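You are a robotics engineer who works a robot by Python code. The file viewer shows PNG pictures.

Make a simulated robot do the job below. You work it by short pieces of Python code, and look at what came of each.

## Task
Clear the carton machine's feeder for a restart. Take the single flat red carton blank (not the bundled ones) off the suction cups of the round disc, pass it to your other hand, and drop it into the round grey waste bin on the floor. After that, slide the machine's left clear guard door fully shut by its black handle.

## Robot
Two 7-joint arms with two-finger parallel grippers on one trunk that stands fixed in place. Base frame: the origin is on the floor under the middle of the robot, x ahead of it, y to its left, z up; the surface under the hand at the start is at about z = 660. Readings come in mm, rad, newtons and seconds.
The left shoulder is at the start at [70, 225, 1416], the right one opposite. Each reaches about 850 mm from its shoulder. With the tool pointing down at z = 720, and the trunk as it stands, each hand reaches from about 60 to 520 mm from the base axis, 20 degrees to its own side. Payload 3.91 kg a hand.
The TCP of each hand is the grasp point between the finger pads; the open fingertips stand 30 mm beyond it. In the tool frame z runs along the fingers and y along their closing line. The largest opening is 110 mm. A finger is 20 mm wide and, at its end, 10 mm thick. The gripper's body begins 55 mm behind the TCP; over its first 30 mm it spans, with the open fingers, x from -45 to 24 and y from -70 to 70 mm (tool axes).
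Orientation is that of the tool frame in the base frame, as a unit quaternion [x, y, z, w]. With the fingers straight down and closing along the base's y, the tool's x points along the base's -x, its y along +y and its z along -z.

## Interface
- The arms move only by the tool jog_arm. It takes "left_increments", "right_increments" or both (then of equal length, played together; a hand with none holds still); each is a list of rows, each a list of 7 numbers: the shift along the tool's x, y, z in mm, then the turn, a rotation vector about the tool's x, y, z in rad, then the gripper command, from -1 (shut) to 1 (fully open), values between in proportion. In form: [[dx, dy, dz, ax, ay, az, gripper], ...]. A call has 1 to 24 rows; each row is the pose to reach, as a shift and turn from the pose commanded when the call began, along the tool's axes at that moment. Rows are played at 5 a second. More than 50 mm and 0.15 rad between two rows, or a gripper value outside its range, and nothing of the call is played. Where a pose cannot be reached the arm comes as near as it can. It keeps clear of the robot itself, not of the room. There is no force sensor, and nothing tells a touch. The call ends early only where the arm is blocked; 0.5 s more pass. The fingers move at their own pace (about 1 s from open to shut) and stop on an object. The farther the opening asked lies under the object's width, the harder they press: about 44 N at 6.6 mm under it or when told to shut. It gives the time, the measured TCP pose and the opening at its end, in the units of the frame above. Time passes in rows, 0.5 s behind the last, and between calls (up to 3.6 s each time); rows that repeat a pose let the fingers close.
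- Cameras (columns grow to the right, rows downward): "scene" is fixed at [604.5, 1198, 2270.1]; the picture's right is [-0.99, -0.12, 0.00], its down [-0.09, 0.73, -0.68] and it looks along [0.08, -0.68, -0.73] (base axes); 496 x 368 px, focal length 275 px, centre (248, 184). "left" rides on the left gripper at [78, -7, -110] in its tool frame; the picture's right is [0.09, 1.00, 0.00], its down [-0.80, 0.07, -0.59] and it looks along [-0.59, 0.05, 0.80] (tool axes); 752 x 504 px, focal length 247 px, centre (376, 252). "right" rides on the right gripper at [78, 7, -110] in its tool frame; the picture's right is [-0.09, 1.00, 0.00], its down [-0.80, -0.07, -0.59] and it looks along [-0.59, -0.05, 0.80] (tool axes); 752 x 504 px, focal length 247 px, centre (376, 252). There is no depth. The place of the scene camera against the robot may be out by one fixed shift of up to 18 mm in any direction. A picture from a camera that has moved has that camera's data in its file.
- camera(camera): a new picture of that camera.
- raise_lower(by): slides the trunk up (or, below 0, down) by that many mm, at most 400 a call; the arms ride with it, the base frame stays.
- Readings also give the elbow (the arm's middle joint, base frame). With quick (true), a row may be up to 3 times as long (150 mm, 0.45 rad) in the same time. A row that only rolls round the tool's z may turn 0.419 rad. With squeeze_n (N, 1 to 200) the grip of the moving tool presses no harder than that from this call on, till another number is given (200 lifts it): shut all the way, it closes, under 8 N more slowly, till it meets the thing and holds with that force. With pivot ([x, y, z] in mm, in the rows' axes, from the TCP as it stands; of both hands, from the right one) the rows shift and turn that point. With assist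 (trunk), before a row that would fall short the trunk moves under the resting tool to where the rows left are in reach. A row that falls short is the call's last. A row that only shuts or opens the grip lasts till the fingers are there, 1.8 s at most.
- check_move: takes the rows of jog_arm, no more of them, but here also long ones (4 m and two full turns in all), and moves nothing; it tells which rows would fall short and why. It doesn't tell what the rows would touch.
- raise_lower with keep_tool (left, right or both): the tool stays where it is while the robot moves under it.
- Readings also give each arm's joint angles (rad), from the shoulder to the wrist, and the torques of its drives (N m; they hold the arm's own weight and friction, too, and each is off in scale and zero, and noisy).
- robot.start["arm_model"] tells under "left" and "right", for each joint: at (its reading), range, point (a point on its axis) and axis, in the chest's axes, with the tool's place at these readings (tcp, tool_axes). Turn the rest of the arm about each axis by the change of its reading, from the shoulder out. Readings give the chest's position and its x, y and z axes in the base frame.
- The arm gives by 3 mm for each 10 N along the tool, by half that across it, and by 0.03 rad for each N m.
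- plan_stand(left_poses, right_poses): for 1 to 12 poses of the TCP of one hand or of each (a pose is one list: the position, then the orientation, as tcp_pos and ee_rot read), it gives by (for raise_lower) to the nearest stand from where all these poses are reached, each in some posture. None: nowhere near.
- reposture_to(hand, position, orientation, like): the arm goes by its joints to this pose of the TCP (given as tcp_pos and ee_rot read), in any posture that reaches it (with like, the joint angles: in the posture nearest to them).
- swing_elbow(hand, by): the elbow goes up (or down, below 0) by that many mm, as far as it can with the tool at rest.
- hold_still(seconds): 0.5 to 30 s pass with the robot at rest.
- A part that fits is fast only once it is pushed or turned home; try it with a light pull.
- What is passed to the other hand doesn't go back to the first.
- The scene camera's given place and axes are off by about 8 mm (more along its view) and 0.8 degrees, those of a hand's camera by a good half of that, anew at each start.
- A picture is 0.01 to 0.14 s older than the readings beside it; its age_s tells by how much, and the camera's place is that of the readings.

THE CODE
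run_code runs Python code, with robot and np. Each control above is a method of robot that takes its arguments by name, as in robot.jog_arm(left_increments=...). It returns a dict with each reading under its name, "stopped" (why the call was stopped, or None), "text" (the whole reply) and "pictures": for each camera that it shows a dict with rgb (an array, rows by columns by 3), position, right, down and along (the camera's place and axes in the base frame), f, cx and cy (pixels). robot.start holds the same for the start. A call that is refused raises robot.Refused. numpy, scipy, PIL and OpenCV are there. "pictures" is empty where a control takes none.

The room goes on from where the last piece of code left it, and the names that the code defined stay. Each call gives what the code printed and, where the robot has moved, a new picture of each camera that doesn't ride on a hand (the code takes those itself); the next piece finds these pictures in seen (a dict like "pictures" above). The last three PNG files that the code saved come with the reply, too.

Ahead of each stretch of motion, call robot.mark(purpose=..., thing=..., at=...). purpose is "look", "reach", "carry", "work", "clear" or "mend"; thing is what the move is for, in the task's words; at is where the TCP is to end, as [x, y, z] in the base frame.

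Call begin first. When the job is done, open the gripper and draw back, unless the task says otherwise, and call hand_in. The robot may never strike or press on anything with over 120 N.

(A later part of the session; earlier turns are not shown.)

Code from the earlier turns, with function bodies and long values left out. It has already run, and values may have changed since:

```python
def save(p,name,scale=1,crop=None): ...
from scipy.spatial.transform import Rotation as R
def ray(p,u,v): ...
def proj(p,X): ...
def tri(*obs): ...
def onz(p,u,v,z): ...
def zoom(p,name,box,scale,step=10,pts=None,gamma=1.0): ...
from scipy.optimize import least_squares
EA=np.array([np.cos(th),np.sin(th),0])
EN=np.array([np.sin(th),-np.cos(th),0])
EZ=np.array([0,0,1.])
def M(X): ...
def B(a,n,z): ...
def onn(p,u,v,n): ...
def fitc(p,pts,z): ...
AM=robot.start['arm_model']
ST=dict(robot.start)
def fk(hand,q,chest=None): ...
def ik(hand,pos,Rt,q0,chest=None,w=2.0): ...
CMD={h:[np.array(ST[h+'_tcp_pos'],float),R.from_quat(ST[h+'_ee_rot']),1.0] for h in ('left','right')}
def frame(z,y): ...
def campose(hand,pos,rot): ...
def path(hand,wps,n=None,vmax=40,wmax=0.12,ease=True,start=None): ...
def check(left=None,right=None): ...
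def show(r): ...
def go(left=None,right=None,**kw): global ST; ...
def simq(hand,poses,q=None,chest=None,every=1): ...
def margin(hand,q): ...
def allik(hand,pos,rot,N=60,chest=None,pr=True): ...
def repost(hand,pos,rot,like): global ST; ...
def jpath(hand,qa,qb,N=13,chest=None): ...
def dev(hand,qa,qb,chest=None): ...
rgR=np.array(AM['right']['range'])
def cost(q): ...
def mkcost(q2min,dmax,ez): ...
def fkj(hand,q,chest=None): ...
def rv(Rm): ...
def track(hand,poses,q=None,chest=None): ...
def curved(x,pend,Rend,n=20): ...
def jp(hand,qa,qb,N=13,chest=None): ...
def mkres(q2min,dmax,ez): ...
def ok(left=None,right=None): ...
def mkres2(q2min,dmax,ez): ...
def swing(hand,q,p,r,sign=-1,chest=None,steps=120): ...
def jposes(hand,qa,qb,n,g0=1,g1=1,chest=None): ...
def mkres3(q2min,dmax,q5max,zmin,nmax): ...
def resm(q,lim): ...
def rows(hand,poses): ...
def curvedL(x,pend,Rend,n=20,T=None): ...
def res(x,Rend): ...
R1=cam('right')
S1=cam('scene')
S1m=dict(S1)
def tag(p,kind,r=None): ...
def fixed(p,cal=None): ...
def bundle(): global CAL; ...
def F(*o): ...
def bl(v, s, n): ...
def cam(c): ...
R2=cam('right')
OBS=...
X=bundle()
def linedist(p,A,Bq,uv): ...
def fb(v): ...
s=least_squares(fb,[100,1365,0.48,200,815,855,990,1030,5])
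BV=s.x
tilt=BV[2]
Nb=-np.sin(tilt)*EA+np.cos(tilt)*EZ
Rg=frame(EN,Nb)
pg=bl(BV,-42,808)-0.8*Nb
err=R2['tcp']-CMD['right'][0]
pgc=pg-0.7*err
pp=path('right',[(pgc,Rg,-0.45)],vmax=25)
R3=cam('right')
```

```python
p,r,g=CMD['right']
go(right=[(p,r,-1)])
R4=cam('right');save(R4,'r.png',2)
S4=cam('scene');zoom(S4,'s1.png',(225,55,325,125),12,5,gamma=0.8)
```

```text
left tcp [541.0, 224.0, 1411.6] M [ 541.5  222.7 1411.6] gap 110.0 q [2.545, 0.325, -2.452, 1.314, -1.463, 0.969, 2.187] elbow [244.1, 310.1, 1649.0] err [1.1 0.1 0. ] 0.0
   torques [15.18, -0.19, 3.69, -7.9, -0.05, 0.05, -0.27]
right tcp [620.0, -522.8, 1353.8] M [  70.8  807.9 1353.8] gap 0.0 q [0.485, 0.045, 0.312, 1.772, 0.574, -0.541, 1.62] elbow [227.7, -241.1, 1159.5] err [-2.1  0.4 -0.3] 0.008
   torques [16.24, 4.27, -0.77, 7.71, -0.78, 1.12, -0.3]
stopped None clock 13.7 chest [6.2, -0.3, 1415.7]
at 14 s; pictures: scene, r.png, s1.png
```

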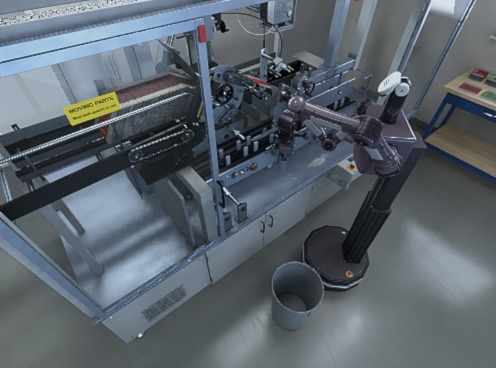

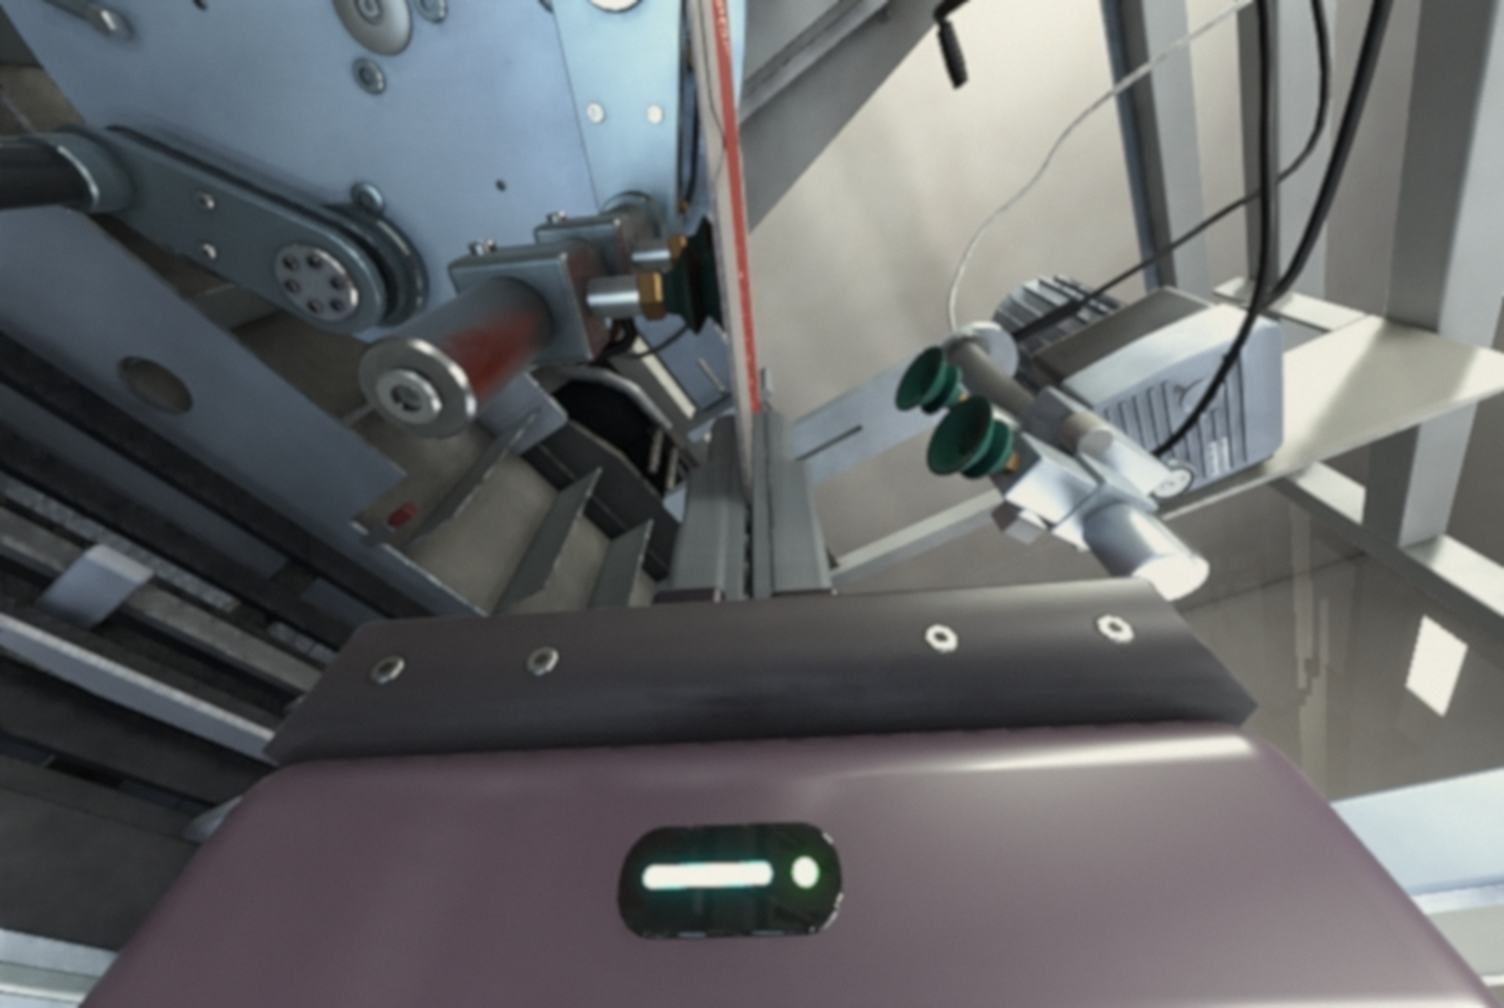

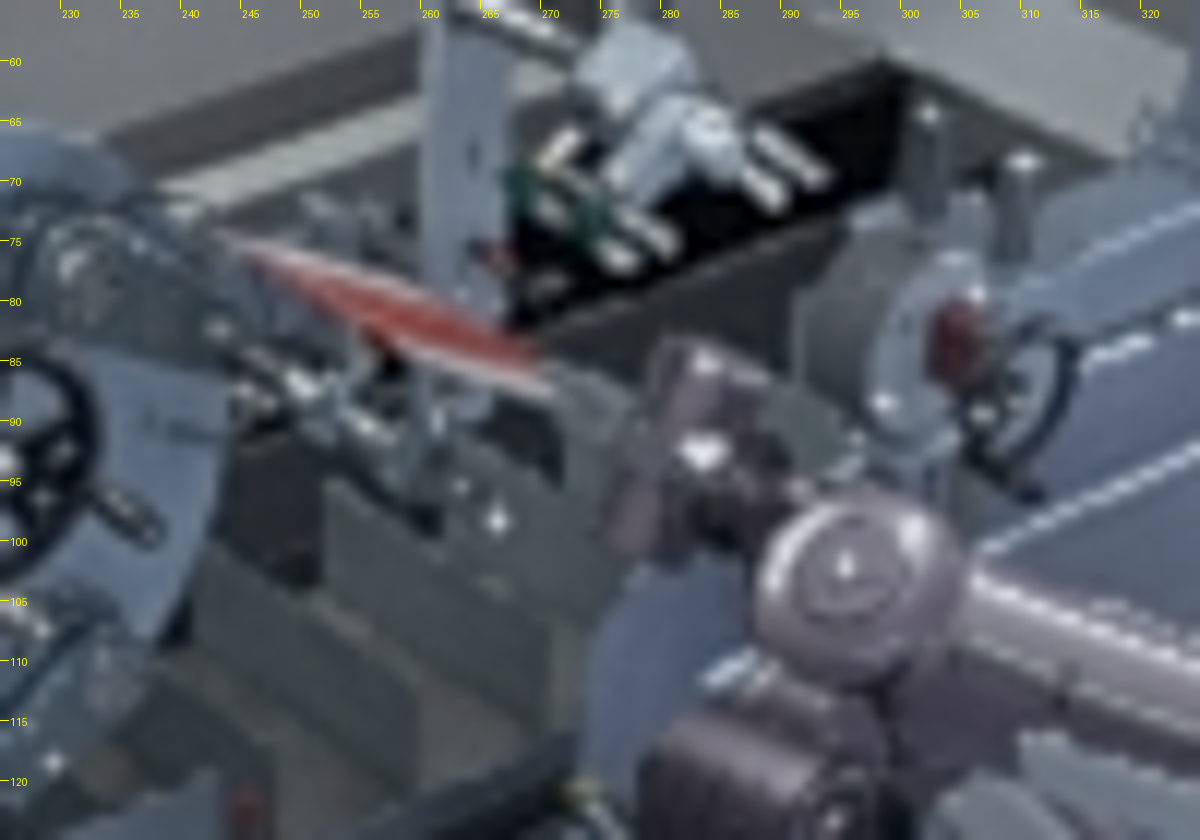

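```python
rgL=np.array(AM['left']['range'])
qR=np.array(ST['right_joint angles']);qL=np.array(ST['left_joint angles'])
def rpose(yaw,pitch,roll):
    z=np.array([np.cos(yaw)*np.cos(pitch),np.sin(yaw)*np.cos(pitch),np.sin(pitch)]);l=np.array([-np.sin(yaw),np.cos(yaw),0]);u=np.cross(z,l)
    x=l*np.cos(roll)+u*np.sin(roll)
    return R.from_matrix(np.c_[x,np.cross(z,x),z])
def lgrasp(pR,rR,back=0,zz=95):
    A=rR.as_matrix();return pR+A@np.array([113+back,0,zz]),frame(-A[:,0],-A[:,1])
pR0,rR0,_=CMD['right']
def planH(v):
    pR=v[:3]*100;rR=rpose(*v[3:6])
    w1=(pR0+28*Nb-15*EN,rR0,-1);w2=(B(150,665,1385),rpose(np.radians(-45+22),0,0.62),-1)
    PR=path('right',[w1,w2,(pR,rR,-1)],n=12,ease=False)
    pl,rl=lgrasp(pR,rR,90);pl2,_=lgrasp(pR,rR)
    PL=path('left',[(pl,rl,-0.2),(pl2,rl,-0.2)],n=8,ease=False)
    return pR,rR,PR,PL
def resH(v):
    pR,rR,PR,PL=planH(v);QR,ER,TR=track('right',PR);QL,EL,TL=track('left',PL)
    mR=np.minimum(QR-rgR[:,0],rgR[:,1]-QR);mL=np.minimum(QL-rgL[:,0],rgL[:,1]-QL)[2:]
    return np.r_[(pR-pR0)/400,(PL[-1][0]-CMD['left'][0])/400,(QR[-1]-qR)*0.5,(QL[-1]-qL)*0.5,np.maximum(0,0.25-mR).ravel()*5,np.maximum(0,0.25-mL).ravel()*5,np.maximum(0,np.abs(QR[:,5])-1.1)*5,np.maximum(0,np.abs(QL[:,5])-1.15)*5,np.maximum(0,0.0-QR[3:,1])*8,np.maximum(0,0.1-QL[:,1])*8,max(0,pR@EN-500)/20,ER/5,EL/5]
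s=least_squares(resH,[4.6,-0.5,12,0.6,0,1.2],max_nfev=40);vH=s.x;print(s.cost,vH[:3]*100,np.degrees(vH[3:]))
pR,rR,PR,PL=planH(vH)
for h,PP_ in (('right',PR),('left',PL)):
    Q,E,PT=track(h,PP_)
    for (p,r,g),q,pt in zip(PP_,Q,PT): print(h,p.round(),M(p).round(),r.as_matrix()[:,2].round(2),q.round(2),pt[3].round(),'wrist',pt[5].round())
```

```text
3.216540875339902 [ 484.906 -225.044 1569.782] [ 48.609  42.96  -77.638]
right [ 593. -503. 1381.] [  66.  775. 1381.] [ 0.76 -0.64 -0.  ] [ 0.45  0.03  0.33  1.92  0.5  -0.68  1.63] [ 218. -239. 1154.] wrist [ 448. -380. 1382.]
right [ 583. -418. 1383.] [ 118.  707. 1383.] [ 0.86 -0.51 -0.01] [ 0.35 -0.09  0.23  2.1   0.47 -0.74  1.64] [ 191. -202. 1141.] wrist [ 419. -321. 1384.]
right [ 573. -360. 1386.] [ 152.  660. 1386.] [ 0.92 -0.39  0.03] [ 0.25 -0.16  0.17  2.21  0.36 -0.75  1.71] [ 164. -180. 1133.] wrist [ 398. -286. 1380.]
right [ 563. -334. 1393.] [ 164.  633. 1393.] [ 0.92 -0.36  0.18] [ 0.13 -0.14  0.11  2.25  0.29 -0.54  1.68] [ 130. -185. 1124.] wrist [ 389. -266. 1358.]
right [ 552. -309. 1403.] [ 173.  609. 1403.] [ 0.9  -0.3   0.33] [ 0.05 -0.09  0.06  2.26  0.23 -0.36  1.63] [ 105. -199. 1118.] wrist [ 382. -253. 1341.]
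right [ 542. -288. 1417.] [ 181.  586. 1417.] [ 0.86 -0.22  0.46] [-0.   -0.02  0.04  2.27  0.18 -0.21  1.58] [  91. -218. 1116.] wrist [ 378. -247. 1331.]
right [ 532. -269. 1435.] [ 187.  566. 1435.] [ 0.82 -0.11  0.56] [-0.02  0.06  0.03  2.27  0.12 -0.09  1.52] [  85. -243. 1116.] wrist [ 376. -248. 1328.]
right [ 522. -254. 1456.] [ 191.  548. 1456.] [0.76 0.01 0.65] [-0.01  0.15  0.05  2.27  0.06  0.01  1.48] [  87. -271. 1119.] wrist [ 377. -255. 1333.]
right [ 512. -241. 1480.] [ 193.  532. 1480.] [0.7  0.14 0.7 ] [ 0.02  0.26  0.08  2.27 -0.01  0.08  1.45] [  96. -303. 1127.] wrist [ 379. -268. 1346.]
right [ 503. -232. 1507.] [ 192.  519. 1507.] [0.63 0.28 0.73] [ 0.07  0.38  0.12  2.26 -0.09  0.14  1.44] [ 110. -337. 1140.] wrist [ 383. -285. 1369.]
right [ 494. -227. 1537.] [ 190.  509. 1537.] [0.56 0.42 0.72] [ 0.15  0.51  0.17  2.24 -0.17  0.2   1.44] [ 128. -373. 1161.] wrist [ 388. -306. 1400.]
right [ 485. -225. 1570.] [ 185.  502. 1570.] [0.48 0.55 0.68] [ 0.25  0.64  0.22  2.2  -0.26  0.27  1.45] [ 148. -408. 1190.] wrist [ 393. -329. 1440.]
left [ 557.  217. 1413.] [ 548.  239. 1413.] [ 0.14 -0.31 -0.94] [ 2.51  0.62 -2.28  1.42 -1.22  0.88  2.27] [ 231.  388. 1611.] wrist [ 530.  277. 1591.]
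left [ 569.  196. 1416.] [ 542.  262. 1416.] [ 0.22 -0.6  -0.77] [ 2.39  0.87 -2.12  1.52 -0.95  0.84  2.32] [ 219.  444. 1559.] wrist [ 527.  311. 1562.]
left [ 578.  165. 1423.] [ 526.  290. 1423.] [ 0.24 -0.83 -0.5 ] [ 2.18  1.03 -1.95  1.6  -0.6   0.83  2.37] [ 215.  474. 1506.] wrist [ 531.  322. 1518.]
left [ 583.  125. 1432.] [ 502.  323. 1432.] [ 0.2  -0.96 -0.19] [ 1.88  1.06 -1.79  1.63 -0.16  0.83  2.43] [ 228.  478. 1461.] wrist [ 545.  307. 1468.]
left [ 586.   78. 1445.] [ 471.  358. 1445.] [ 0.1  -0.99  0.14] [ 1.58  0.94 -1.63  1.55  0.27  0.84  2.48] [ 264.  456. 1417.] wrist [ 567.  265. 1419.]
left [ 587.   26. 1462.] [ 435.  396. 1462.] [-0.05 -0.9   0.44] [ 1.34  0.67 -1.46  1.37  0.61  0.92  2.49] [ 312.  398. 1363.] wrist [ 597.  196. 1379.]
left [ 588.  -28. 1483.] [ 397.  434. 1483.] [-0.23 -0.7   0.67] [ 1.18  0.27 -1.21  1.03  0.83  1.15  2.52] [ 346.  288. 1311.] wrist [ 630.  106. 1355.]
left [ 562. -100. 1554.] [ 328.  468. 1554.] [-0.28 -0.64  0.71] [ 1.3   0.1  -1.22  0.99  0.81  1.03  2.46] [ 362.  237. 1340.] wrist [ 615.   21. 1417.]
at 14 s; pictures: none, as the robot has not moved
```

```python
def resH(v):
    pR,rR,PR,PL=planH(v);QR,ER,TR=track('right',PR);QL,EL,TL=track('left',PL)
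    mR=np.minimum(QR-rgR[:,0],rgR[:,1]-QR);mL=np.minimum(QL-rgL[:,0],rgL[:,1]-QL)[3:]
    return np.r_[(pR-pR0)/400,(PL[-1][0]-CMD['left'][0])/400,(QR[-1]-qR)*0.4,(QL[-1]-qL)*0.4,np.maximum(0,0.25-mR).ravel()*5,np.maximum(0,0.2-mL).ravel()*5,np.maximum(0,np.abs(QR[:,5])-1.2)*5,np.maximum(0,np.abs(QL[:,5])-1.2)*5,np.maximum(0,-0.05-QR[4:,1])*5,np.maximum(0,0.1-QL[:,1])*8,max(0,pR@EN-520)/20,ER/5,EL/5]
sol=[]
for init in ([4.6,-1,11.5,0.6,0,1.2],[5,-1.5,12.5,0.5,-0.2,0.7],[4.5,-1,10.5,0.7,0.1,0.9]):
    s=least_squares(resH,init,bounds=([3.5,-3,9.5,0,-0.5,0.3],[6,1,13.5,1.3,0.25,1.75]),max_nfev=40);sol.append((s.cost,s.x));print(s.cost,s.x[:3]*100,np.degrees(s.x[3:]))
vH=min(sol,key=lambda b:b[0])[1]
pR,rR,PR,PL=planH(vH)
for h,PP_ in (('right',PR),('left',PL)):
    Q,E,PT=track(h,PP_)
    for (p,r,g),q,pt in zip(PP_,Q,PT): print(h,p.round(),M(p).round(),r.as_matrix()[:,2].round(2),q.round(2),pt[3].round(),'wrist',pt[5].round())
print(ok(right=PR));print(ok(left=PL))
```

```text
2.1748763716031676 [ 558.487 -183.143 1350.   ] [ 5.987 14.324 17.189]
2.1748763716047446 [ 558.487 -183.143 1350.   ] [ 5.987 14.324 17.189]
2.174876371603578 [ 558.487 -183.143 1350.   ] [ 5.987 14.324 17.189]
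right [ 602. -522. 1379.] [  59.  794. 1379.] [ 0.71 -0.71 -0.  ] [ 0.5   0.05  0.31  1.83  0.6  -0.61  1.58] [ 231. -247. 1162.] wrist [ 468. -387. 1379.]
right [ 593. -507. 1382.] [  63.  778. 1382.] [ 0.76 -0.65 -0.  ] [ 0.45  0.03  0.34  1.91  0.5  -0.68  1.63] [ 219. -241. 1155.] wrist [ 449. -384. 1382.]
right [ 587. -476. 1383.] [  81.  751. 1383.] [ 0.81 -0.58 -0.01] [ 0.41 -0.01  0.33  2.    0.44 -0.73  1.67] [ 207. -227. 1148.] wrist [ 433. -364. 1384.]
right [ 582. -435. 1384.] [ 106.  719. 1384.] [ 0.86 -0.52 -0.01] [ 0.36 -0.07  0.28  2.09  0.42 -0.76  1.68] [ 194. -209. 1142.] wrist [ 420. -337. 1385.]
right [ 578. -394. 1385.] [ 132.  687. 1385.] [ 0.89 -0.45 -0.  ] [ 0.31 -0.13  0.22  2.16  0.41 -0.77  1.69] [ 181. -191. 1138.] wrist [ 408. -308. 1386.]
right [ 575. -359. 1385.] [ 154.  660. 1385.] [ 0.93 -0.38  0.01] [ 0.26 -0.17  0.18  2.21  0.35 -0.78  1.72] [ 166. -178. 1134.] wrist [ 399. -288. 1383.]
right [ 571. -328. 1383.] [ 173.  636. 1383.] [ 0.95 -0.3   0.06] [ 0.19 -0.18  0.15  2.25  0.24 -0.72  1.76] [ 145. -174. 1129.] wrist [ 390. -271. 1372.]
right [ 568. -298. 1380.] [ 192.  612. 1380.] [ 0.97 -0.23  0.11] [ 0.11 -0.18  0.12  2.27  0.14 -0.65  1.8 ] [ 124. -173. 1124.] wrist [ 384. -255. 1359.]
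right [ 565. -269. 1374.] [ 211.  589. 1374.] [ 0.98 -0.15  0.15] [ 0.05 -0.17  0.08  2.28  0.06 -0.58  1.83] [ 105. -175. 1121.] wrist [ 379. -240. 1346.]
right [ 562. -240. 1367.] [ 229.  566. 1367.] [ 0.98 -0.07  0.19] [-0.01 -0.15  0.05  2.28 -0.01 -0.51  1.84] [  89. -180. 1119.] wrist [ 376. -227. 1332.]
right [ 560. -211. 1359.] [ 248.  545. 1359.] [0.98 0.02 0.22] [-0.05 -0.13  0.02  2.27 -0.08 -0.43  1.85] [  76. -187. 1118.] wrist [ 375. -214. 1317.]
right [ 558. -183. 1350.] [ 267.  524. 1350.] [0.96 0.1  0.25] [-0.08 -0.1  -0.01  2.25 -0.13 -0.36  1.84] [  67. -194. 1117.] wrist [ 375. -202. 1303.]
left [ 551.  212. 1419.] [ 541.  239. 1419.] [ 0.04 -0.19 -0.98] [ 2.51  0.43 -2.37  1.28 -1.37  0.99  2.24] [ 248.  337. 1632.] wrist [ 543.  248. 1606.]
left [ 563.  191. 1425.] [ 534.  262. 1425.] [ 0.08 -0.37 -0.93] [ 2.45  0.54 -2.24  1.3  -1.26  0.98  2.34] [ 250.  368. 1611.] wrist [ 548.  261. 1601.]
left [ 574.  162. 1428.] [ 521.  290. 1428.] [ 0.11 -0.54 -0.84] [ 2.35  0.65 -2.08  1.34 -1.13  0.94  2.46] [ 255.  394. 1583.] wrist [ 553.  264. 1587.]
left [ 586.  127. 1430.] [ 505.  323. 1430.] [ 0.14 -0.69 -0.71] [ 2.21  0.74 -1.91  1.39 -0.96  0.88  2.59] [ 263.  413. 1551.] wrist [ 559.  257. 1566.]
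left [ 597.   87. 1431.] [ 485.  359. 1431.] [ 0.16 -0.81 -0.57] [ 2.04  0.78 -1.76  1.44 -0.76  0.81  2.7 ] [ 275.  422. 1516.] wrist [ 567.  241. 1539.]
left [ 608.   45. 1432.] [ 463.  397. 1432.] [ 0.17 -0.9  -0.4 ] [ 1.87  0.77 -1.63  1.46 -0.55  0.74  2.78] [ 291.  420. 1482.] wrist [ 576.  216. 1507.]
left [ 619.   -2. 1428.] [ 438.  439. 1428.] [ 0.17 -0.94 -0.29] [ 1.76  0.69 -1.57  1.43 -0.41  0.67  2.81] [ 311.  401. 1461.] wrist [ 587.  177. 1483.]
left [ 631.  -67. 1406.] [ 400.  492. 1406.] [ 0.17 -0.94 -0.29] [ 1.71  0.52 -1.58  1.34 -0.37  0.58  2.81] [ 339.  357. 1454.] wrist [ 598.  112. 1460.]
every row is in reach
every row is in reach
at 14 s; pictures: scene
```

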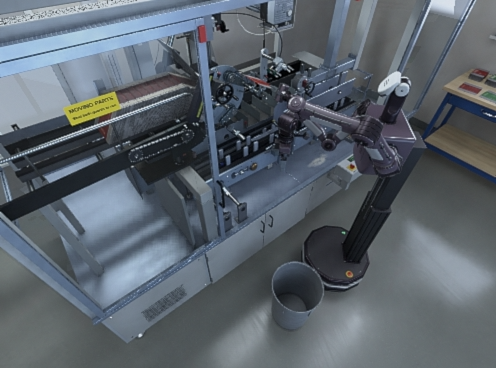

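```python
def doorpose(a,yaw,camup=True,z=1145,n=395,back=10,pitch=0):
    zd=np.cos(pitch)*(np.sin(yaw)*EA+np.cos(yaw)*EN)+np.sin(pitch)*EZ;y=np.cross(zd,EZ)*(1 if camup else -1)
    return B(a,n,z)-back*zd,frame(zd,y)
ch=np.array([6,0,1190.])
for a,yaws in ((779,(20,30,45)),(400,(0,10)),(20,(0,-20,-40))):
    for yaw in yaws:
        p,r=doorpose(a,np.radians(yaw));print('a',a,'yaw',yaw,p.round())
        o=allik('left',p,r,N=14,chest=ch,pr=False)
        for q in sorted(o,key=lambda q:-margin('left',q))[:3]: print('    ',q.round(2),round(margin('left',q),2),fk('left',q,ch)[2][3].round())
```

```text
a 779 yaw 20 [ 822.  274. 1145.]
     [ 1.03  0.52 -0.38  0.97 -0.56  0.02 -2.45] 0.56 [ 307.  368. 1070.]
     [ 1.8   0.68 -2.29  0.99  0.45  0.09 -1.11] 0.27 [ 310.  403. 1233.]
     [ 1.95  0.06  2.57  0.88  0.82 -0.67  0.05] 0.0 [ 355.  253. 1284.]
a 779 yaw 30 [ 821.  272. 1145.]
     [ 1.47  0.8  -1.55  1.15  0.08 -0.08 -1.61] 1.01 [ 294.  426. 1168.]
     [ 1.11  0.7  -0.86  1.14 -0.17 -0.1  -2.05] 0.95 [ 292.  407. 1096.]
     [ 0.98  0.56 -0.51  1.13 -0.31 -0.15 -2.32] 0.68 [ 295.  378. 1059.]
a 779 yaw 45 [ 821.  269. 1145.]
     [ 1.13  0.67 -0.97  1.23  0.05 -0.44 -2.05] 0.95 [ 298.  398. 1094.]
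     [ 1.61  0.74 -1.79  1.23  0.12 -0.48 -1.47] 0.78 [ 305.  415. 1195.]
     [ 0.92  0.48 -0.53  1.23 -0.01 -0.44 -2.43] 0.57 [ 297.  356. 1040.]
a 400 yaw 0 [ 555.    9. 1145.]
     [ 0.39  0.25 -0.23  2.09 -0.72 -0.49 -2.35] 0.43 [200. 297. 928.]
     [ 0.81  0.83 -0.86  2.11 -0.21 -0.35 -1.96] 0.4 [ 235.  436. 1051.]
     [-1.04  2.36  0.76  2.1   0.48 -0.41 -1.44] 0.11 [ 269.  428. 1290.]
a 400 yaw 10 [ 554.    8. 1145.]
     [ 0.28  0.1  -0.27  2.15 -0.5  -0.7  -2.63] 0.36 [172. 250. 908.]
     [ 1.55  0.91 -1.74  2.16  0.23 -0.63 -1.71] 0.35 [ 270.  451. 1182.]
     [ 0.68  0.7  -0.79  2.17 -0.12 -0.62 -2.14] 0.35 [ 232.  409. 1014.]
a 20 yaw 0 [ 286. -259. 1145.]
     [ 1.7  -0.16 -1.7   2.12 -0.15 -1.48 -1.22] 0.24 [ 361.  157. 1225.]
     [ 1.66 -0.2  -1.6   2.1  -0.62 -1.49 -0.87] 0.2 [ 360.  148. 1216.]
     [ 0.18 -0.32 -1.55  2.06  1.02 -0.65  2.59] 0.08 [121. 113. 916.]
a 20 yaw -20 [ 289. -257. 1145.]
     [ 1.29  0.1  -1.66  2.18  0.33 -0.9  -2.07] 0.33 [ 359.  237. 1104.]
     [ 2.04 -0.03 -1.97  2.18  0.32 -1.01 -1.25] 0.33 [ 341.  198. 1319.]
     [ 1.    0.09 -1.52  2.18  0.29 -0.87 -2.33] 0.33 [ 325.  234. 1029.]
a 20 yaw -40 [ 292. -256. 1145.]
     [ 1.95  0.12 -2.04  2.11  0.49 -0.44 -1.43] 0.4 [ 352.  245. 1293.]
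     [ 1.03  0.22 -1.32  2.12 -0.22 -0.39 -1.99] 0.39 [ 328.  273. 1041.]
     [ 1.54  0.25 -1.72  2.12  0.16 -0.38 -1.69] 0.39 [ 366.  280. 1177.]
at 14 s; pictures: none, as the robot has not moved
```

```python
BIN=np.array([346.,421.,0]);DZ=230
def lgrasp(pR,rR,back=0,zz=90,beta=0):
    A=rR.as_matrix();zl=-A[:,0]*np.cos(beta)+A[:,2]*np.sin(beta)
    return pR+A@np.array([113,0,zz])-back*zl,frame(zl,-A[:,1])
def planH(v):
    pR=v[:3]*100;rR=rpose(*v[3:6])
    w1=(pR0+28*Nb-15*EN,rR0,-1);w2=(B(150,665,1385),rpose(np.radians(-45+22),0,0.55),-1)
    PR=path('right',[w1,w2,(pR,rR,-1)],n=10,ease=False)
    pl,rl=lgrasp(pR,rR,90,beta=v[6]);pl2,_=lgrasp(pR,rR,beta=v[6])
    PL=path('left',[(pl,rl,-0.2),(pl2,rl,-0.2)],n=6,ease=False)
    rb=frame([0,0,-1],[-np.sin(v[7]),np.cos(v[7]),0])
    PB=path('left',[(BIN+[0,0,530+DZ],rb,-1)],n=6,ease=False,start=PL[-1])
    return pR,rR,PR,PL+PB
def resH(v):
    pR,rR,PR,PL=planH(v);QR,ER,TR=track('right',PR);QL,EL,TL=track('left',PL)
    mR=np.minimum(QR-rgR[:,0],rgR[:,1]-QR);mL=np.minimum(QL-rgL[:,0],rgL[:,1]-QL)[2:]
    return np.r_[(pR-pR0)/400,(PL[5][0]-CMD['left'][0])/400,(PL[5][0]-PL[-1][0])/600,(QR[-1]-qR)*0.4,(QL[5]-qL)*0.4,(QL[-1]-QL[5])*0.3,(QL[-1][6]-1.3)*0.3,v[6]*1.5,np.maximum(0,0.25-mR).ravel()*5,np.maximum(0,0.25-mL).ravel()*5,np.maximum(0,np.abs(QR[:,5])-1.2)*5,np.maximum(0,np.abs(QL[:,5])-1.2)*5,np.maximum(0,-0.1-QR[3:,1])*5,np.maximum(0,0.1-QL[:,1])*8,max(0,pR@EN-500)/20,ER/5,EL/5]
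s=least_squares(resH,[5.2,-1.4,12.5,0.2,0.0,0.7,0.1,0],bounds=([3.5,-3,10.5,0,-0.4,0.5,-0.3,-2],[6,1,13.2,1.3,0.15,1.75,0.4,2]),max_nfev=40);vH=s.x;print(s.cost,vH[:3]*100,np.degrees(vH[3:]))
pR,rR,PR,PL=planH(vH)
for h,PP_ in (('right',PR),('left',PL)):
    Q,E,PT=track(h,PP_)
    for (p,r,g),q,pt in zip(PP_,Q,PT): print(h,p.round(),M(p).round(),r.as_matrix()[:,2].round(2),q.round(2),pt[3].round(),'wrist',pt[5].round())
print(ok(right=PR));print(ok(left=PL))
```

```text
2.824234422012651 [ 575.335 -135.493 1191.722] [ 14.932   8.594  28.648 -11.86   18.033]
right [ 597. -517. 1380.] [  59.  788. 1380.] [ 0.73 -0.68 -0.  ] [ 0.48  0.05  0.33  1.87  0.54 -0.64  1.6 ] [ 225. -246. 1158.] wrist [ 458. -388. 1381.]
right [ 585. -475. 1383.] [  80.  750. 1383.] [ 0.81 -0.59 -0.  ] [ 0.4  -0.    0.32  2.01  0.45 -0.73  1.65] [ 204. -229. 1146.] wrist [ 431. -364. 1384.]
right [ 578. -413. 1385.] [ 118.  700. 1385.] [ 0.87 -0.49 -0.  ] [ 0.32 -0.08  0.24  2.13  0.43 -0.77  1.64] [ 184. -205. 1138.] wrist [ 411. -321. 1385.]
right [ 575. -360. 1385.] [ 154.  661. 1385.] [ 0.93 -0.38  0.  ] [ 0.26 -0.14  0.17  2.2   0.37 -0.79  1.67] [ 167. -186. 1134.] wrist [ 400. -288. 1384.]
right [ 575. -318. 1377.] [ 183.  631. 1377.] [ 0.96 -0.28  0.03] [ 0.19 -0.18  0.13  2.24  0.24 -0.75  1.75] [ 145. -174. 1129.] wrist [ 393. -266. 1371.]
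right [ 575. -278. 1357.] [ 212.  603. 1357.] [ 0.98 -0.17  0.06] [ 0.09 -0.21  0.11  2.25  0.09 -0.67  1.84] [ 116. -165. 1124.] wrist [ 388. -245. 1347.]
right [ 575. -239. 1327.] [ 239.  575. 1327.] [ 0.99 -0.07  0.08] [-0.01 -0.21  0.08  2.23 -0.04 -0.55  1.92] [  87. -163. 1122.] wrist [ 386. -226. 1312.]
right [ 575. -202. 1289.] [ 265.  549. 1289.] [0.99 0.04 0.1 ] [-0.1  -0.2   0.06  2.17 -0.15 -0.4   1.98] [  61. -167. 1121.] wrist [ 387. -210. 1269.]
right [ 575. -167. 1243.] [ 290.  524. 1243.] [0.98 0.15 0.13] [-0.16 -0.17  0.04  2.06 -0.24 -0.23  2.01] [  45. -175. 1120.] wrist [ 389. -196. 1219.]
right [ 575. -135. 1192.] [ 312.  502. 1192.] [0.96 0.25 0.15] [-0.17 -0.13  0.02  1.92 -0.32 -0.05  2.01] [  39. -187. 1119.] wrist [ 394. -184. 1163.]
left [ 563.  206. 1397.] [ 544.  251. 1397.] [ 0.02 -0.22 -0.98] [ 2.44  0.43 -2.35  1.26 -1.33  0.99  2.28] [ 262.  337. 1619.] wrist [ 559.  247. 1582.]
left [ 582.  177. 1377.] [ 538.  285. 1377.] [ 0.04 -0.43 -0.9 ] [ 2.3   0.55 -2.19  1.27 -1.18  0.95  2.42] [ 275.  370. 1583.] wrist [ 575.  258. 1549.]
left [ 599.  139. 1353.] [ 522.  324. 1353.] [ 0.06 -0.61 -0.79] [ 2.12  0.66 -2.    1.31 -0.99  0.88  2.55] [ 287.  395. 1538.] wrist [ 587.  255. 1503.]
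left [ 612.   95. 1326.] [ 501.  364. 1326.] [ 0.08 -0.77 -0.64] [ 1.9   0.71 -1.84  1.35 -0.77  0.81  2.66] [ 299.  408. 1488.] wrist [ 596.  241. 1446.]
left [ 622.   47. 1296.] [ 474.  405. 1296.] [ 0.09 -0.86 -0.49] [ 1.7   0.69 -1.72  1.35 -0.57  0.75  2.72] [ 313.  401. 1444.] wrist [ 604.  212. 1390.]
left [ 628.  -19. 1259.] [ 432.  456. 1259.] [ 0.09 -0.86 -0.49] [ 1.61  0.53 -1.72  1.27 -0.5   0.65  2.75] [ 339.  361. 1424.] wrist [ 610.  145. 1353.]
left [ 581.   54. 1176.] [ 450.  371. 1176.] [ 0.1  -0.76 -0.64] [ 1.6   0.73 -1.83  1.49 -0.56  0.53  2.67] [ 308.  411. 1417.] wrist [ 561.  199. 1297.]
left [ 534.  128. 1092.] [ 469.  286. 1092.] [ 0.1  -0.64 -0.76] [ 1.57  0.87 -1.96  1.62 -0.6   0.4   2.58] [ 279.  443. 1408.] wrist [ 515.  249. 1238.]
left [ 487.  201. 1009.] [ 487.  201. 1009.] [ 0.09 -0.5  -0.86] [ 1.51  0.96 -2.09  1.65 -0.61  0.27  2.48] [ 256.  462. 1395.] wrist [ 470.  295. 1174.]
left [440. 274. 926.] [505. 116. 926.] [ 0.07 -0.34 -0.94] [ 1.41  0.99 -2.19  1.59 -0.56  0.15  2.39] [ 244.  468. 1375.] wrist [ 427.  338. 1105.]
left [393. 348. 843.] [524.  31. 843.] [ 0.04 -0.17 -0.98] [ 1.24  0.96 -2.28  1.43 -0.46  0.06  2.35] [ 242.  462. 1343.] wrist [ 386.  380. 1030.]
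left [346. 421. 760.] [542. -54. 760.] [-0.  0. -1.] [ 1.01  0.84 -2.32  1.14 -0.35  0.04  2.38] [ 243.  439. 1291.] wrist [346. 420. 950.]
every row is in reach
every row is in reach
at 14 s; pictures: scene
```

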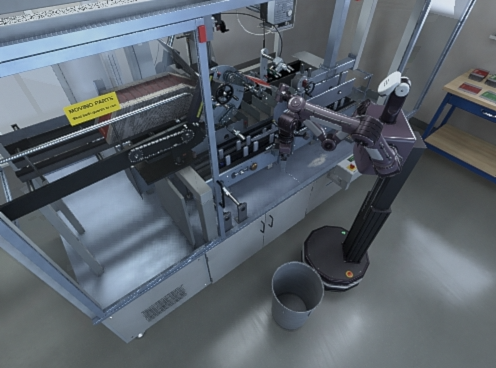

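```python
p1=pR0+28*Nb-10*EN
pp=[(pR0+4*Nb,rR0,-1),(pR0+11*Nb-1*EN,rR0,-1),(pR0+20*Nb-4*EN,rR0,-1),(p1,rR0,-1)]
robot.mark(purpose='work',thing='single flat red carton blank (pull it off the suction cups)',at=[float(v) for v in p1])
go(right=pp)
R5=cam('right');save(R5,'r.png',2)
```

```text
left tcp [541.0, 224.0, 1411.6] M [ 541.5  222.7 1411.6] gap 110.0 q [2.545, 0.323, -2.452, 1.314, -1.463, 0.969, 2.187] elbow [244.1, 310.1, 1649.0] err [1.1 0.1 0. ] 0.0
   torques [14.54, -1.17, 3.42, -8.01, -0.02, 0.05, -0.28]
right tcp [602.9, -524.4, 1379.5] M [  57.6  797.  1379.5] gap 0.0 q [0.501, 0.052, 0.318, 1.84, 0.597, -0.614, 1.567] elbow [228.1, -248.1, 1163.7] err [-2.8  1.   0.6] 0.008
   torques [15.43, 3.31, -0.58, 6.98, -0.7, 1.19, -0.27]
stopped None clock 15.1 chest [6.1, -0.3, 1415.7]
at 15 s; pictures: scene, r.png
```

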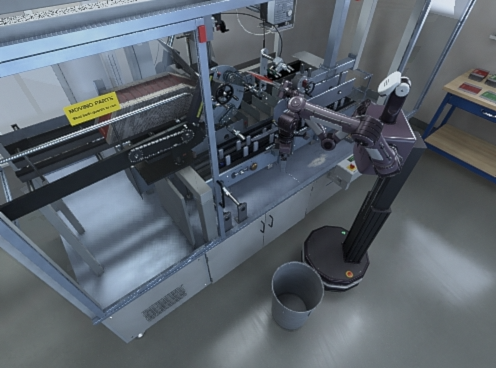

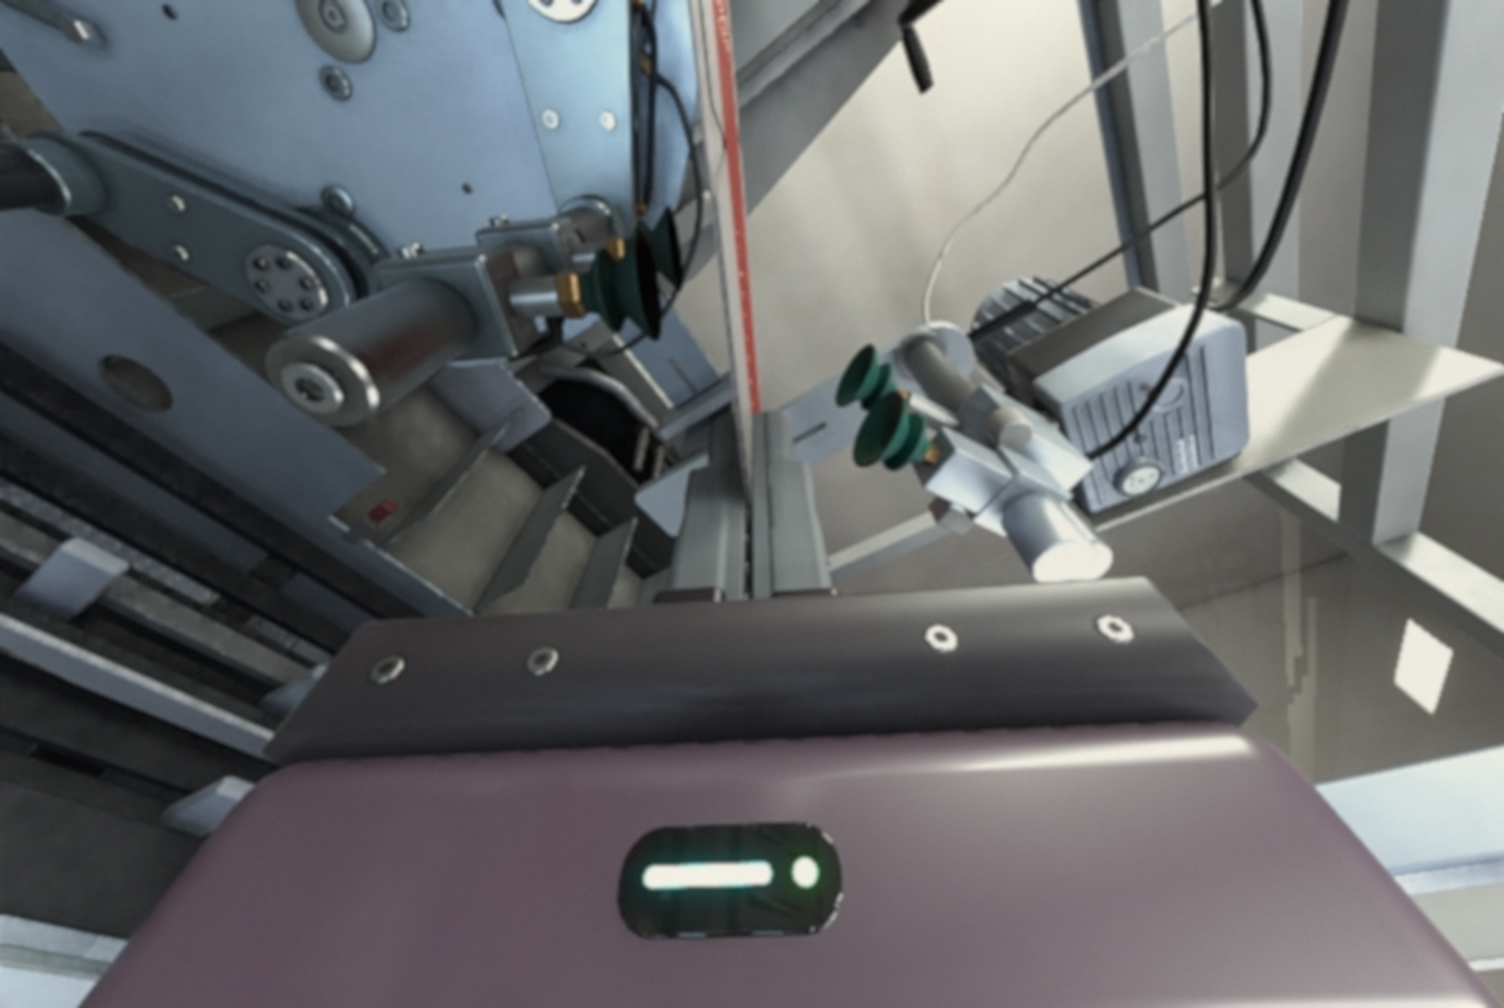

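```python
def blankpts(p,r,k=9):
    g=np.array([[x,0,z] for x in np.linspace(-45,132,k) for z in np.linspace(-16,182,k)]);return p+r.apply(g)
def segd(X,A,Bq):
    t=np.clip((X-A)@(Bq-A)/((Bq-A)@(Bq-A)),0,1);return np.linalg.norm(X-(A+t[:,None]*(Bq-A)),axis=1).min()
print('upper cup',M(F((R2,461,180),(R5,438,215))[0]),M(F((R2,446,162),(R5,428,187))[0]))
ob={'cups':(bl(BV,0,850),bl(BV,0,950),5),'shaft':(B(137,790,1317),B(137,1030,1317),20),'third':(B(431,790,1376),B(431,1030,1376),60),'upper':(B(10,850,1425),B(10,950,1425),20),'wheel':(B(500,680,1470),B(500,800,1470),70),'low':(B(320,800,1066),B(320,1030,1066),30)}
pH=np.array([555,-135,1200.]);rH=rpose(*np.radians([15,6,30]))
w1=(B(80,725,1398),rpose(np.radians(-45+10),0,tilt),-1);w2=(B(155,635,1400),rpose(np.radians(-45+27),0.02,tilt),-1)
PR=path('right',[w1,w2,(pH,rH,-1)],vmax=40,wmax=0.11)
pl,rl=lgrasp(pH,rH,95,beta=np.radians(-5))
PL=path('left',[(pl,rl,-0.1)],n=len(PR))
Q,E,PT=track('right',PR)
for (p,r,g),q,(p2,r2,g2) in zip(PR,Q,PL):
    X=blankpts(p,r,25);print(M(p).round(),q.round(2),{k:round(segd(X,a,b)-c) for k,(a,b,c) in ob.items()},'left',round(np.linalg.norm(X-(p2+r2.apply([0,0,30])),axis=1).min()))
print(len(PR),ok(left=PL,right=PR))
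```

```text
upper cup [  17.88   860.239 1415.271] [  10.859  932.728 1416.066]
[  61.  785. 1384.] [ 0.49  0.04  0.31  1.87  0.58 -0.64  1.57] {'cups': 22, 'shaft': 72, 'third': 198, 'upper': 41, 'wheel': 253, 'low': 370} left 652
[  66.  757. 1392.] [ 0.44  0.02  0.3   1.99  0.55 -0.71  1.56] {'cups': 21, 'shaft': 72, 'third': 184, 'upper': 40, 'wheel': 242, 'low': 369} left 610
[  80.  725. 1398.] [ 0.38 -0.02  0.28  2.1   0.51 -0.78  1.56] {'cups': 13, 'shaft': 63, 'third': 161, 'upper': 50, 'wheel': 214, 'low': 361} left 558
[ 101.  697. 1399.] [ 0.33 -0.06  0.25  2.17  0.44 -0.81  1.59] {'cups': -2, 'shaft': 47, 'third': 130, 'upper': 80, 'wheel': 172, 'low': 345} left 504
[ 126.  667. 1400.] [ 0.28 -0.1   0.21  2.24  0.38 -0.83  1.62] {'cups': 36, 'shaft': 43, 'third': 99, 'upper': 120, 'wheel': 132, 'low': 327} left 450
[ 149.  641. 1400.] [ 0.24 -0.14  0.17  2.28  0.3  -0.85  1.66] {'cups': 84, 'shaft': 54, 'third': 78, 'upper': 162, 'wheel': 97, 'low': 311} left 400
[ 171.  619. 1398.] [ 0.2  -0.17  0.14  2.31  0.22 -0.85  1.7 ] {'cups': 126, 'shaft': 79, 'third': 73, 'upper': 201, 'wheel': 68, 'low': 298} left 357
[ 191.  597. 1388.] [ 0.14 -0.2   0.11  2.33  0.13 -0.81  1.76] {'cups': 167, 'shaft': 107, 'third': 68, 'upper': 239, 'wheel': 42, 'low': 284} left 315
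[ 211.  576. 1372.] [ 0.06 -0.23  0.09  2.33  0.04 -0.75  1.82] {'cups': 208, 'shaft': 137, 'third': 65, 'upper': 277, 'wheel': 28, 'low': 269} left 273
[ 230.  556. 1349.] [-0.02 -0.24  0.07  2.32 -0.06 -0.66  1.89] {'cups': 248, 'shaft': 168, 'third': 67, 'upper': 315, 'wheel': 36, 'low': 254} left 230
[ 249.  538. 1321.] [-0.1  -0.23  0.05  2.29 -0.14 -0.56  1.94] {'cups': 288, 'shaft': 201, 'third': 80, 'upper': 353, 'wheel': 64, 'low': 240} left 184
[ 266.  520. 1288.] [-0.16 -0.22  0.04  2.23 -0.21 -0.43  1.98] {'cups': 328, 'shaft': 236, 'third': 104, 'upper': 390, 'wheel': 101, 'low': 230} left 136
[ 281.  504. 1250.] [-0.21 -0.2   0.04  2.15 -0.28 -0.3   2.01] {'cups': 367, 'shaft': 271, 'third': 140, 'upper': 427, 'wheel': 143, 'low': 225} left 89
[ 293.  493. 1217.] [-0.23 -0.18  0.03  2.07 -0.33 -0.2   2.02] {'cups': 398, 'shaft': 299, 'third': 174, 'upper': 456, 'wheel': 179, 'low': 225} left 56
[ 298.  487. 1200.] [-0.24 -0.17  0.03  2.02 -0.35 -0.14  2.02] {'cups': 414, 'shaft': 314, 'third': 193, 'upper': 471, 'wheel': 198, 'low': 226} left 46
15 every row is in reach
at 15 s; pictures: scene
```

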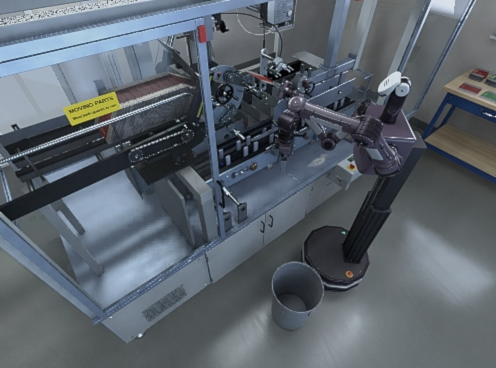

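```python
w1=(B(70,715,1398),rpose(np.radians(-45+8),0,tilt),-1);w2=(B(120,630,1400),rpose(np.radians(-45+22),0.0,tilt),-1);w3=(B(205,560,1310),rpose(np.radians(-45+40),0.03,tilt),-1)
PR=path('right',[w1,w2,w3,(pH,rH,-1)],vmax=40,wmax=0.11)
PL=path('left',[(pl,rl,-0.1)],n=len(PR))
Q,E,PT=track('right',PR)
for (p,r,g),q,(p2,r2,g2) in zip(PR,Q,PL):
    X=blankpts(p,r,25);print(M(p).round(),q.round(2),{k:round(segd(X,a,b)-c) for k,(a,b,c) in ob.items()},'left',round(np.linalg.norm(X-(p2+r2.apply([0,0,30])),axis=1).min()))
print(len(PR),ok(left=PL,right=PR))
```

```text
[  58.  785. 1383.] [ 0.48  0.04  0.31  1.87  0.59 -0.63  1.56] {'cups': 23, 'shaft': 73, 'third': 201, 'upper': 40, 'wheel': 255, 'low': 371} left 653
[  60.  756. 1391.] [ 0.43  0.02  0.3   1.99  0.58 -0.7   1.54] {'cups': 25, 'shaft': 76, 'third': 194, 'upper': 36, 'wheel': 250, 'low': 373} left 614
[  68.  721. 1398.] [ 0.37 -0.02  0.26  2.11  0.59 -0.76  1.51] {'cups': 22, 'shaft': 73, 'third': 179, 'upper': 40, 'wheel': 232, 'low': 370} left 565
[  82.  688. 1399.] [ 0.31 -0.06  0.23  2.22  0.55 -0.81  1.51] {'cups': 9, 'shaft': 60, 'third': 154, 'upper': 61, 'wheel': 198, 'low': 358} left 513
[ 101.  654. 1400.] [ 0.24 -0.09  0.18  2.31  0.51 -0.85  1.52] {'cups': 9, 'shaft': 45, 'third': 125, 'upper': 96, 'wheel': 163, 'low': 342} left 459
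[ 122.  628. 1400.] [ 0.2  -0.13  0.13  2.37  0.45 -0.88  1.55] {'cups': 57, 'shaft': 43, 'third': 102, 'upper': 137, 'wheel': 130, 'low': 323} left 411
[ 145.  607. 1388.] [ 0.12 -0.16  0.11  2.39  0.32 -0.84  1.64] {'cups': 101, 'shaft': 52, 'third': 86, 'upper': 179, 'wheel': 100, 'low': 298} left 365
[ 166.  590. 1362.] [ 0.01 -0.19  0.11  2.39  0.15 -0.76  1.76] {'cups': 146, 'shaft': 75, 'third': 77, 'upper': 225, 'wheel': 76, 'low': 264} left 318
[ 188.  573. 1331.] [-0.09 -0.2   0.11  2.36  0.02 -0.65  1.86] {'cups': 194, 'shaft': 111, 'third': 78, 'upper': 271, 'wheel': 66, 'low': 231} left 273
[ 210.  556. 1305.] [-0.16 -0.19  0.09  2.32 -0.07 -0.55  1.92] {'cups': 241, 'shaft': 151, 'third': 90, 'upper': 314, 'wheel': 74, 'low': 208} left 229
[ 231.  539. 1280.] [-0.2  -0.19  0.07  2.27 -0.14 -0.45  1.97] {'cups': 286, 'shaft': 192, 'third': 106, 'upper': 355, 'wheel': 95, 'low': 198} left 185
[ 252.  523. 1256.] [-0.23 -0.17  0.05  2.21 -0.2  -0.35  2.01] {'cups': 328, 'shaft': 232, 'third': 128, 'upper': 393, 'wheel': 125, 'low': 197} left 139
[ 273.  506. 1231.] [-0.25 -0.15  0.03  2.13 -0.26 -0.25  2.03] {'cups': 369, 'shaft': 270, 'third': 153, 'upper': 430, 'wheel': 158, 'low': 206} left 93
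[ 290.  493. 1210.] [-0.24 -0.14  0.02  2.06 -0.3  -0.17  2.04] {'cups': 399, 'shaft': 300, 'third': 179, 'upper': 457, 'wheel': 184, 'low': 219} left 60
[ 298.  487. 1200.] [-0.24 -0.13  0.01  2.03 -0.32 -0.14  2.04] {'cups': 414, 'shaft': 314, 'third': 193, 'upper': 471, 'wheel': 198, 'low': 226} left 46
15 every row is in reach
at 15 s; pictures: scene
```

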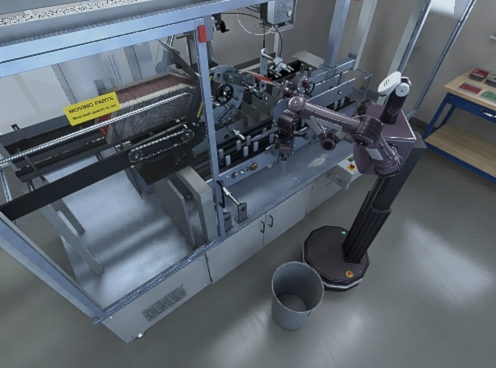

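```python
w1=(B(70,715,1402),rpose(np.radians(-45+8),0.01,tilt),-1);w2=(B(118,630,1411),rpose(np.radians(-45+22),0.04,tilt),-1);w3=(B(203,560,1312),rpose(np.radians(-45+40),0.06,tilt),-1)
PR=path('right',[w1,w2,w3,(pH,rH,-1)],vmax=40,wmax=0.11)
PL=path('left',[(pl,rl,-0.1)],n=len(PR))
print({k:min(round(segd(blankpts(p,r,25),a,b)-c) for p,r,g in PR) for k,(a,b,c) in ob.items()})
t=ok(left=PL,right=PR);print(t)
if t.startswith('every'):
    robot.mark(purpose='carry',thing='single flat red carton blank (to the other hand)',at=[float(v) for v in pH])
    go(left=PL,right=PR)
    L1=cam('left');save(L1,'l.png',2)
    R6=cam('right');save(R6,'r.png',2)
    S6=cam('scene');zoom(S6,'s1.png',(200,80,380,220),7,10,gamma=0.8)
```

```text
{'cups': 18, 'shaft': 59, 'third': 80, 'upper': 35, 'wheel': 64, 'low': 199}
every row is in reach
left tcp [590.8, 61.6, 1312.2] M [ 462.3  373.  1312.2] gap 49.9 q [1.815, 0.857, -1.81, 1.625, -0.469, 0.595, 2.897] elbow [274.9, 435.5, 1461.1] err [-1.6  0.4 -1.3] 0.009
   torques [15.96, -1.07, 9.13, -2.61, 1.45, 0.12, -0.18]
right tcp [552.1, -134.6, 1200.7] M [ 296.5  484.8 1200.7] gap 0.0 q [-0.258, -0.079, -0.024, 2.053, -0.269, -0.133, 2.068] elbow [12.7, -202.3, 1123.3] err [-2.9  0.4  0.7] 0.006
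   torques [7.22, -1.65, 0.19, 9.63, 0.04, 1.17, -0.31]
stopped None clock 19.9 chest [5.4, 0.4, 1415.6]
at 20 s; pictures: scene, l.png, r.png, s1.png
```

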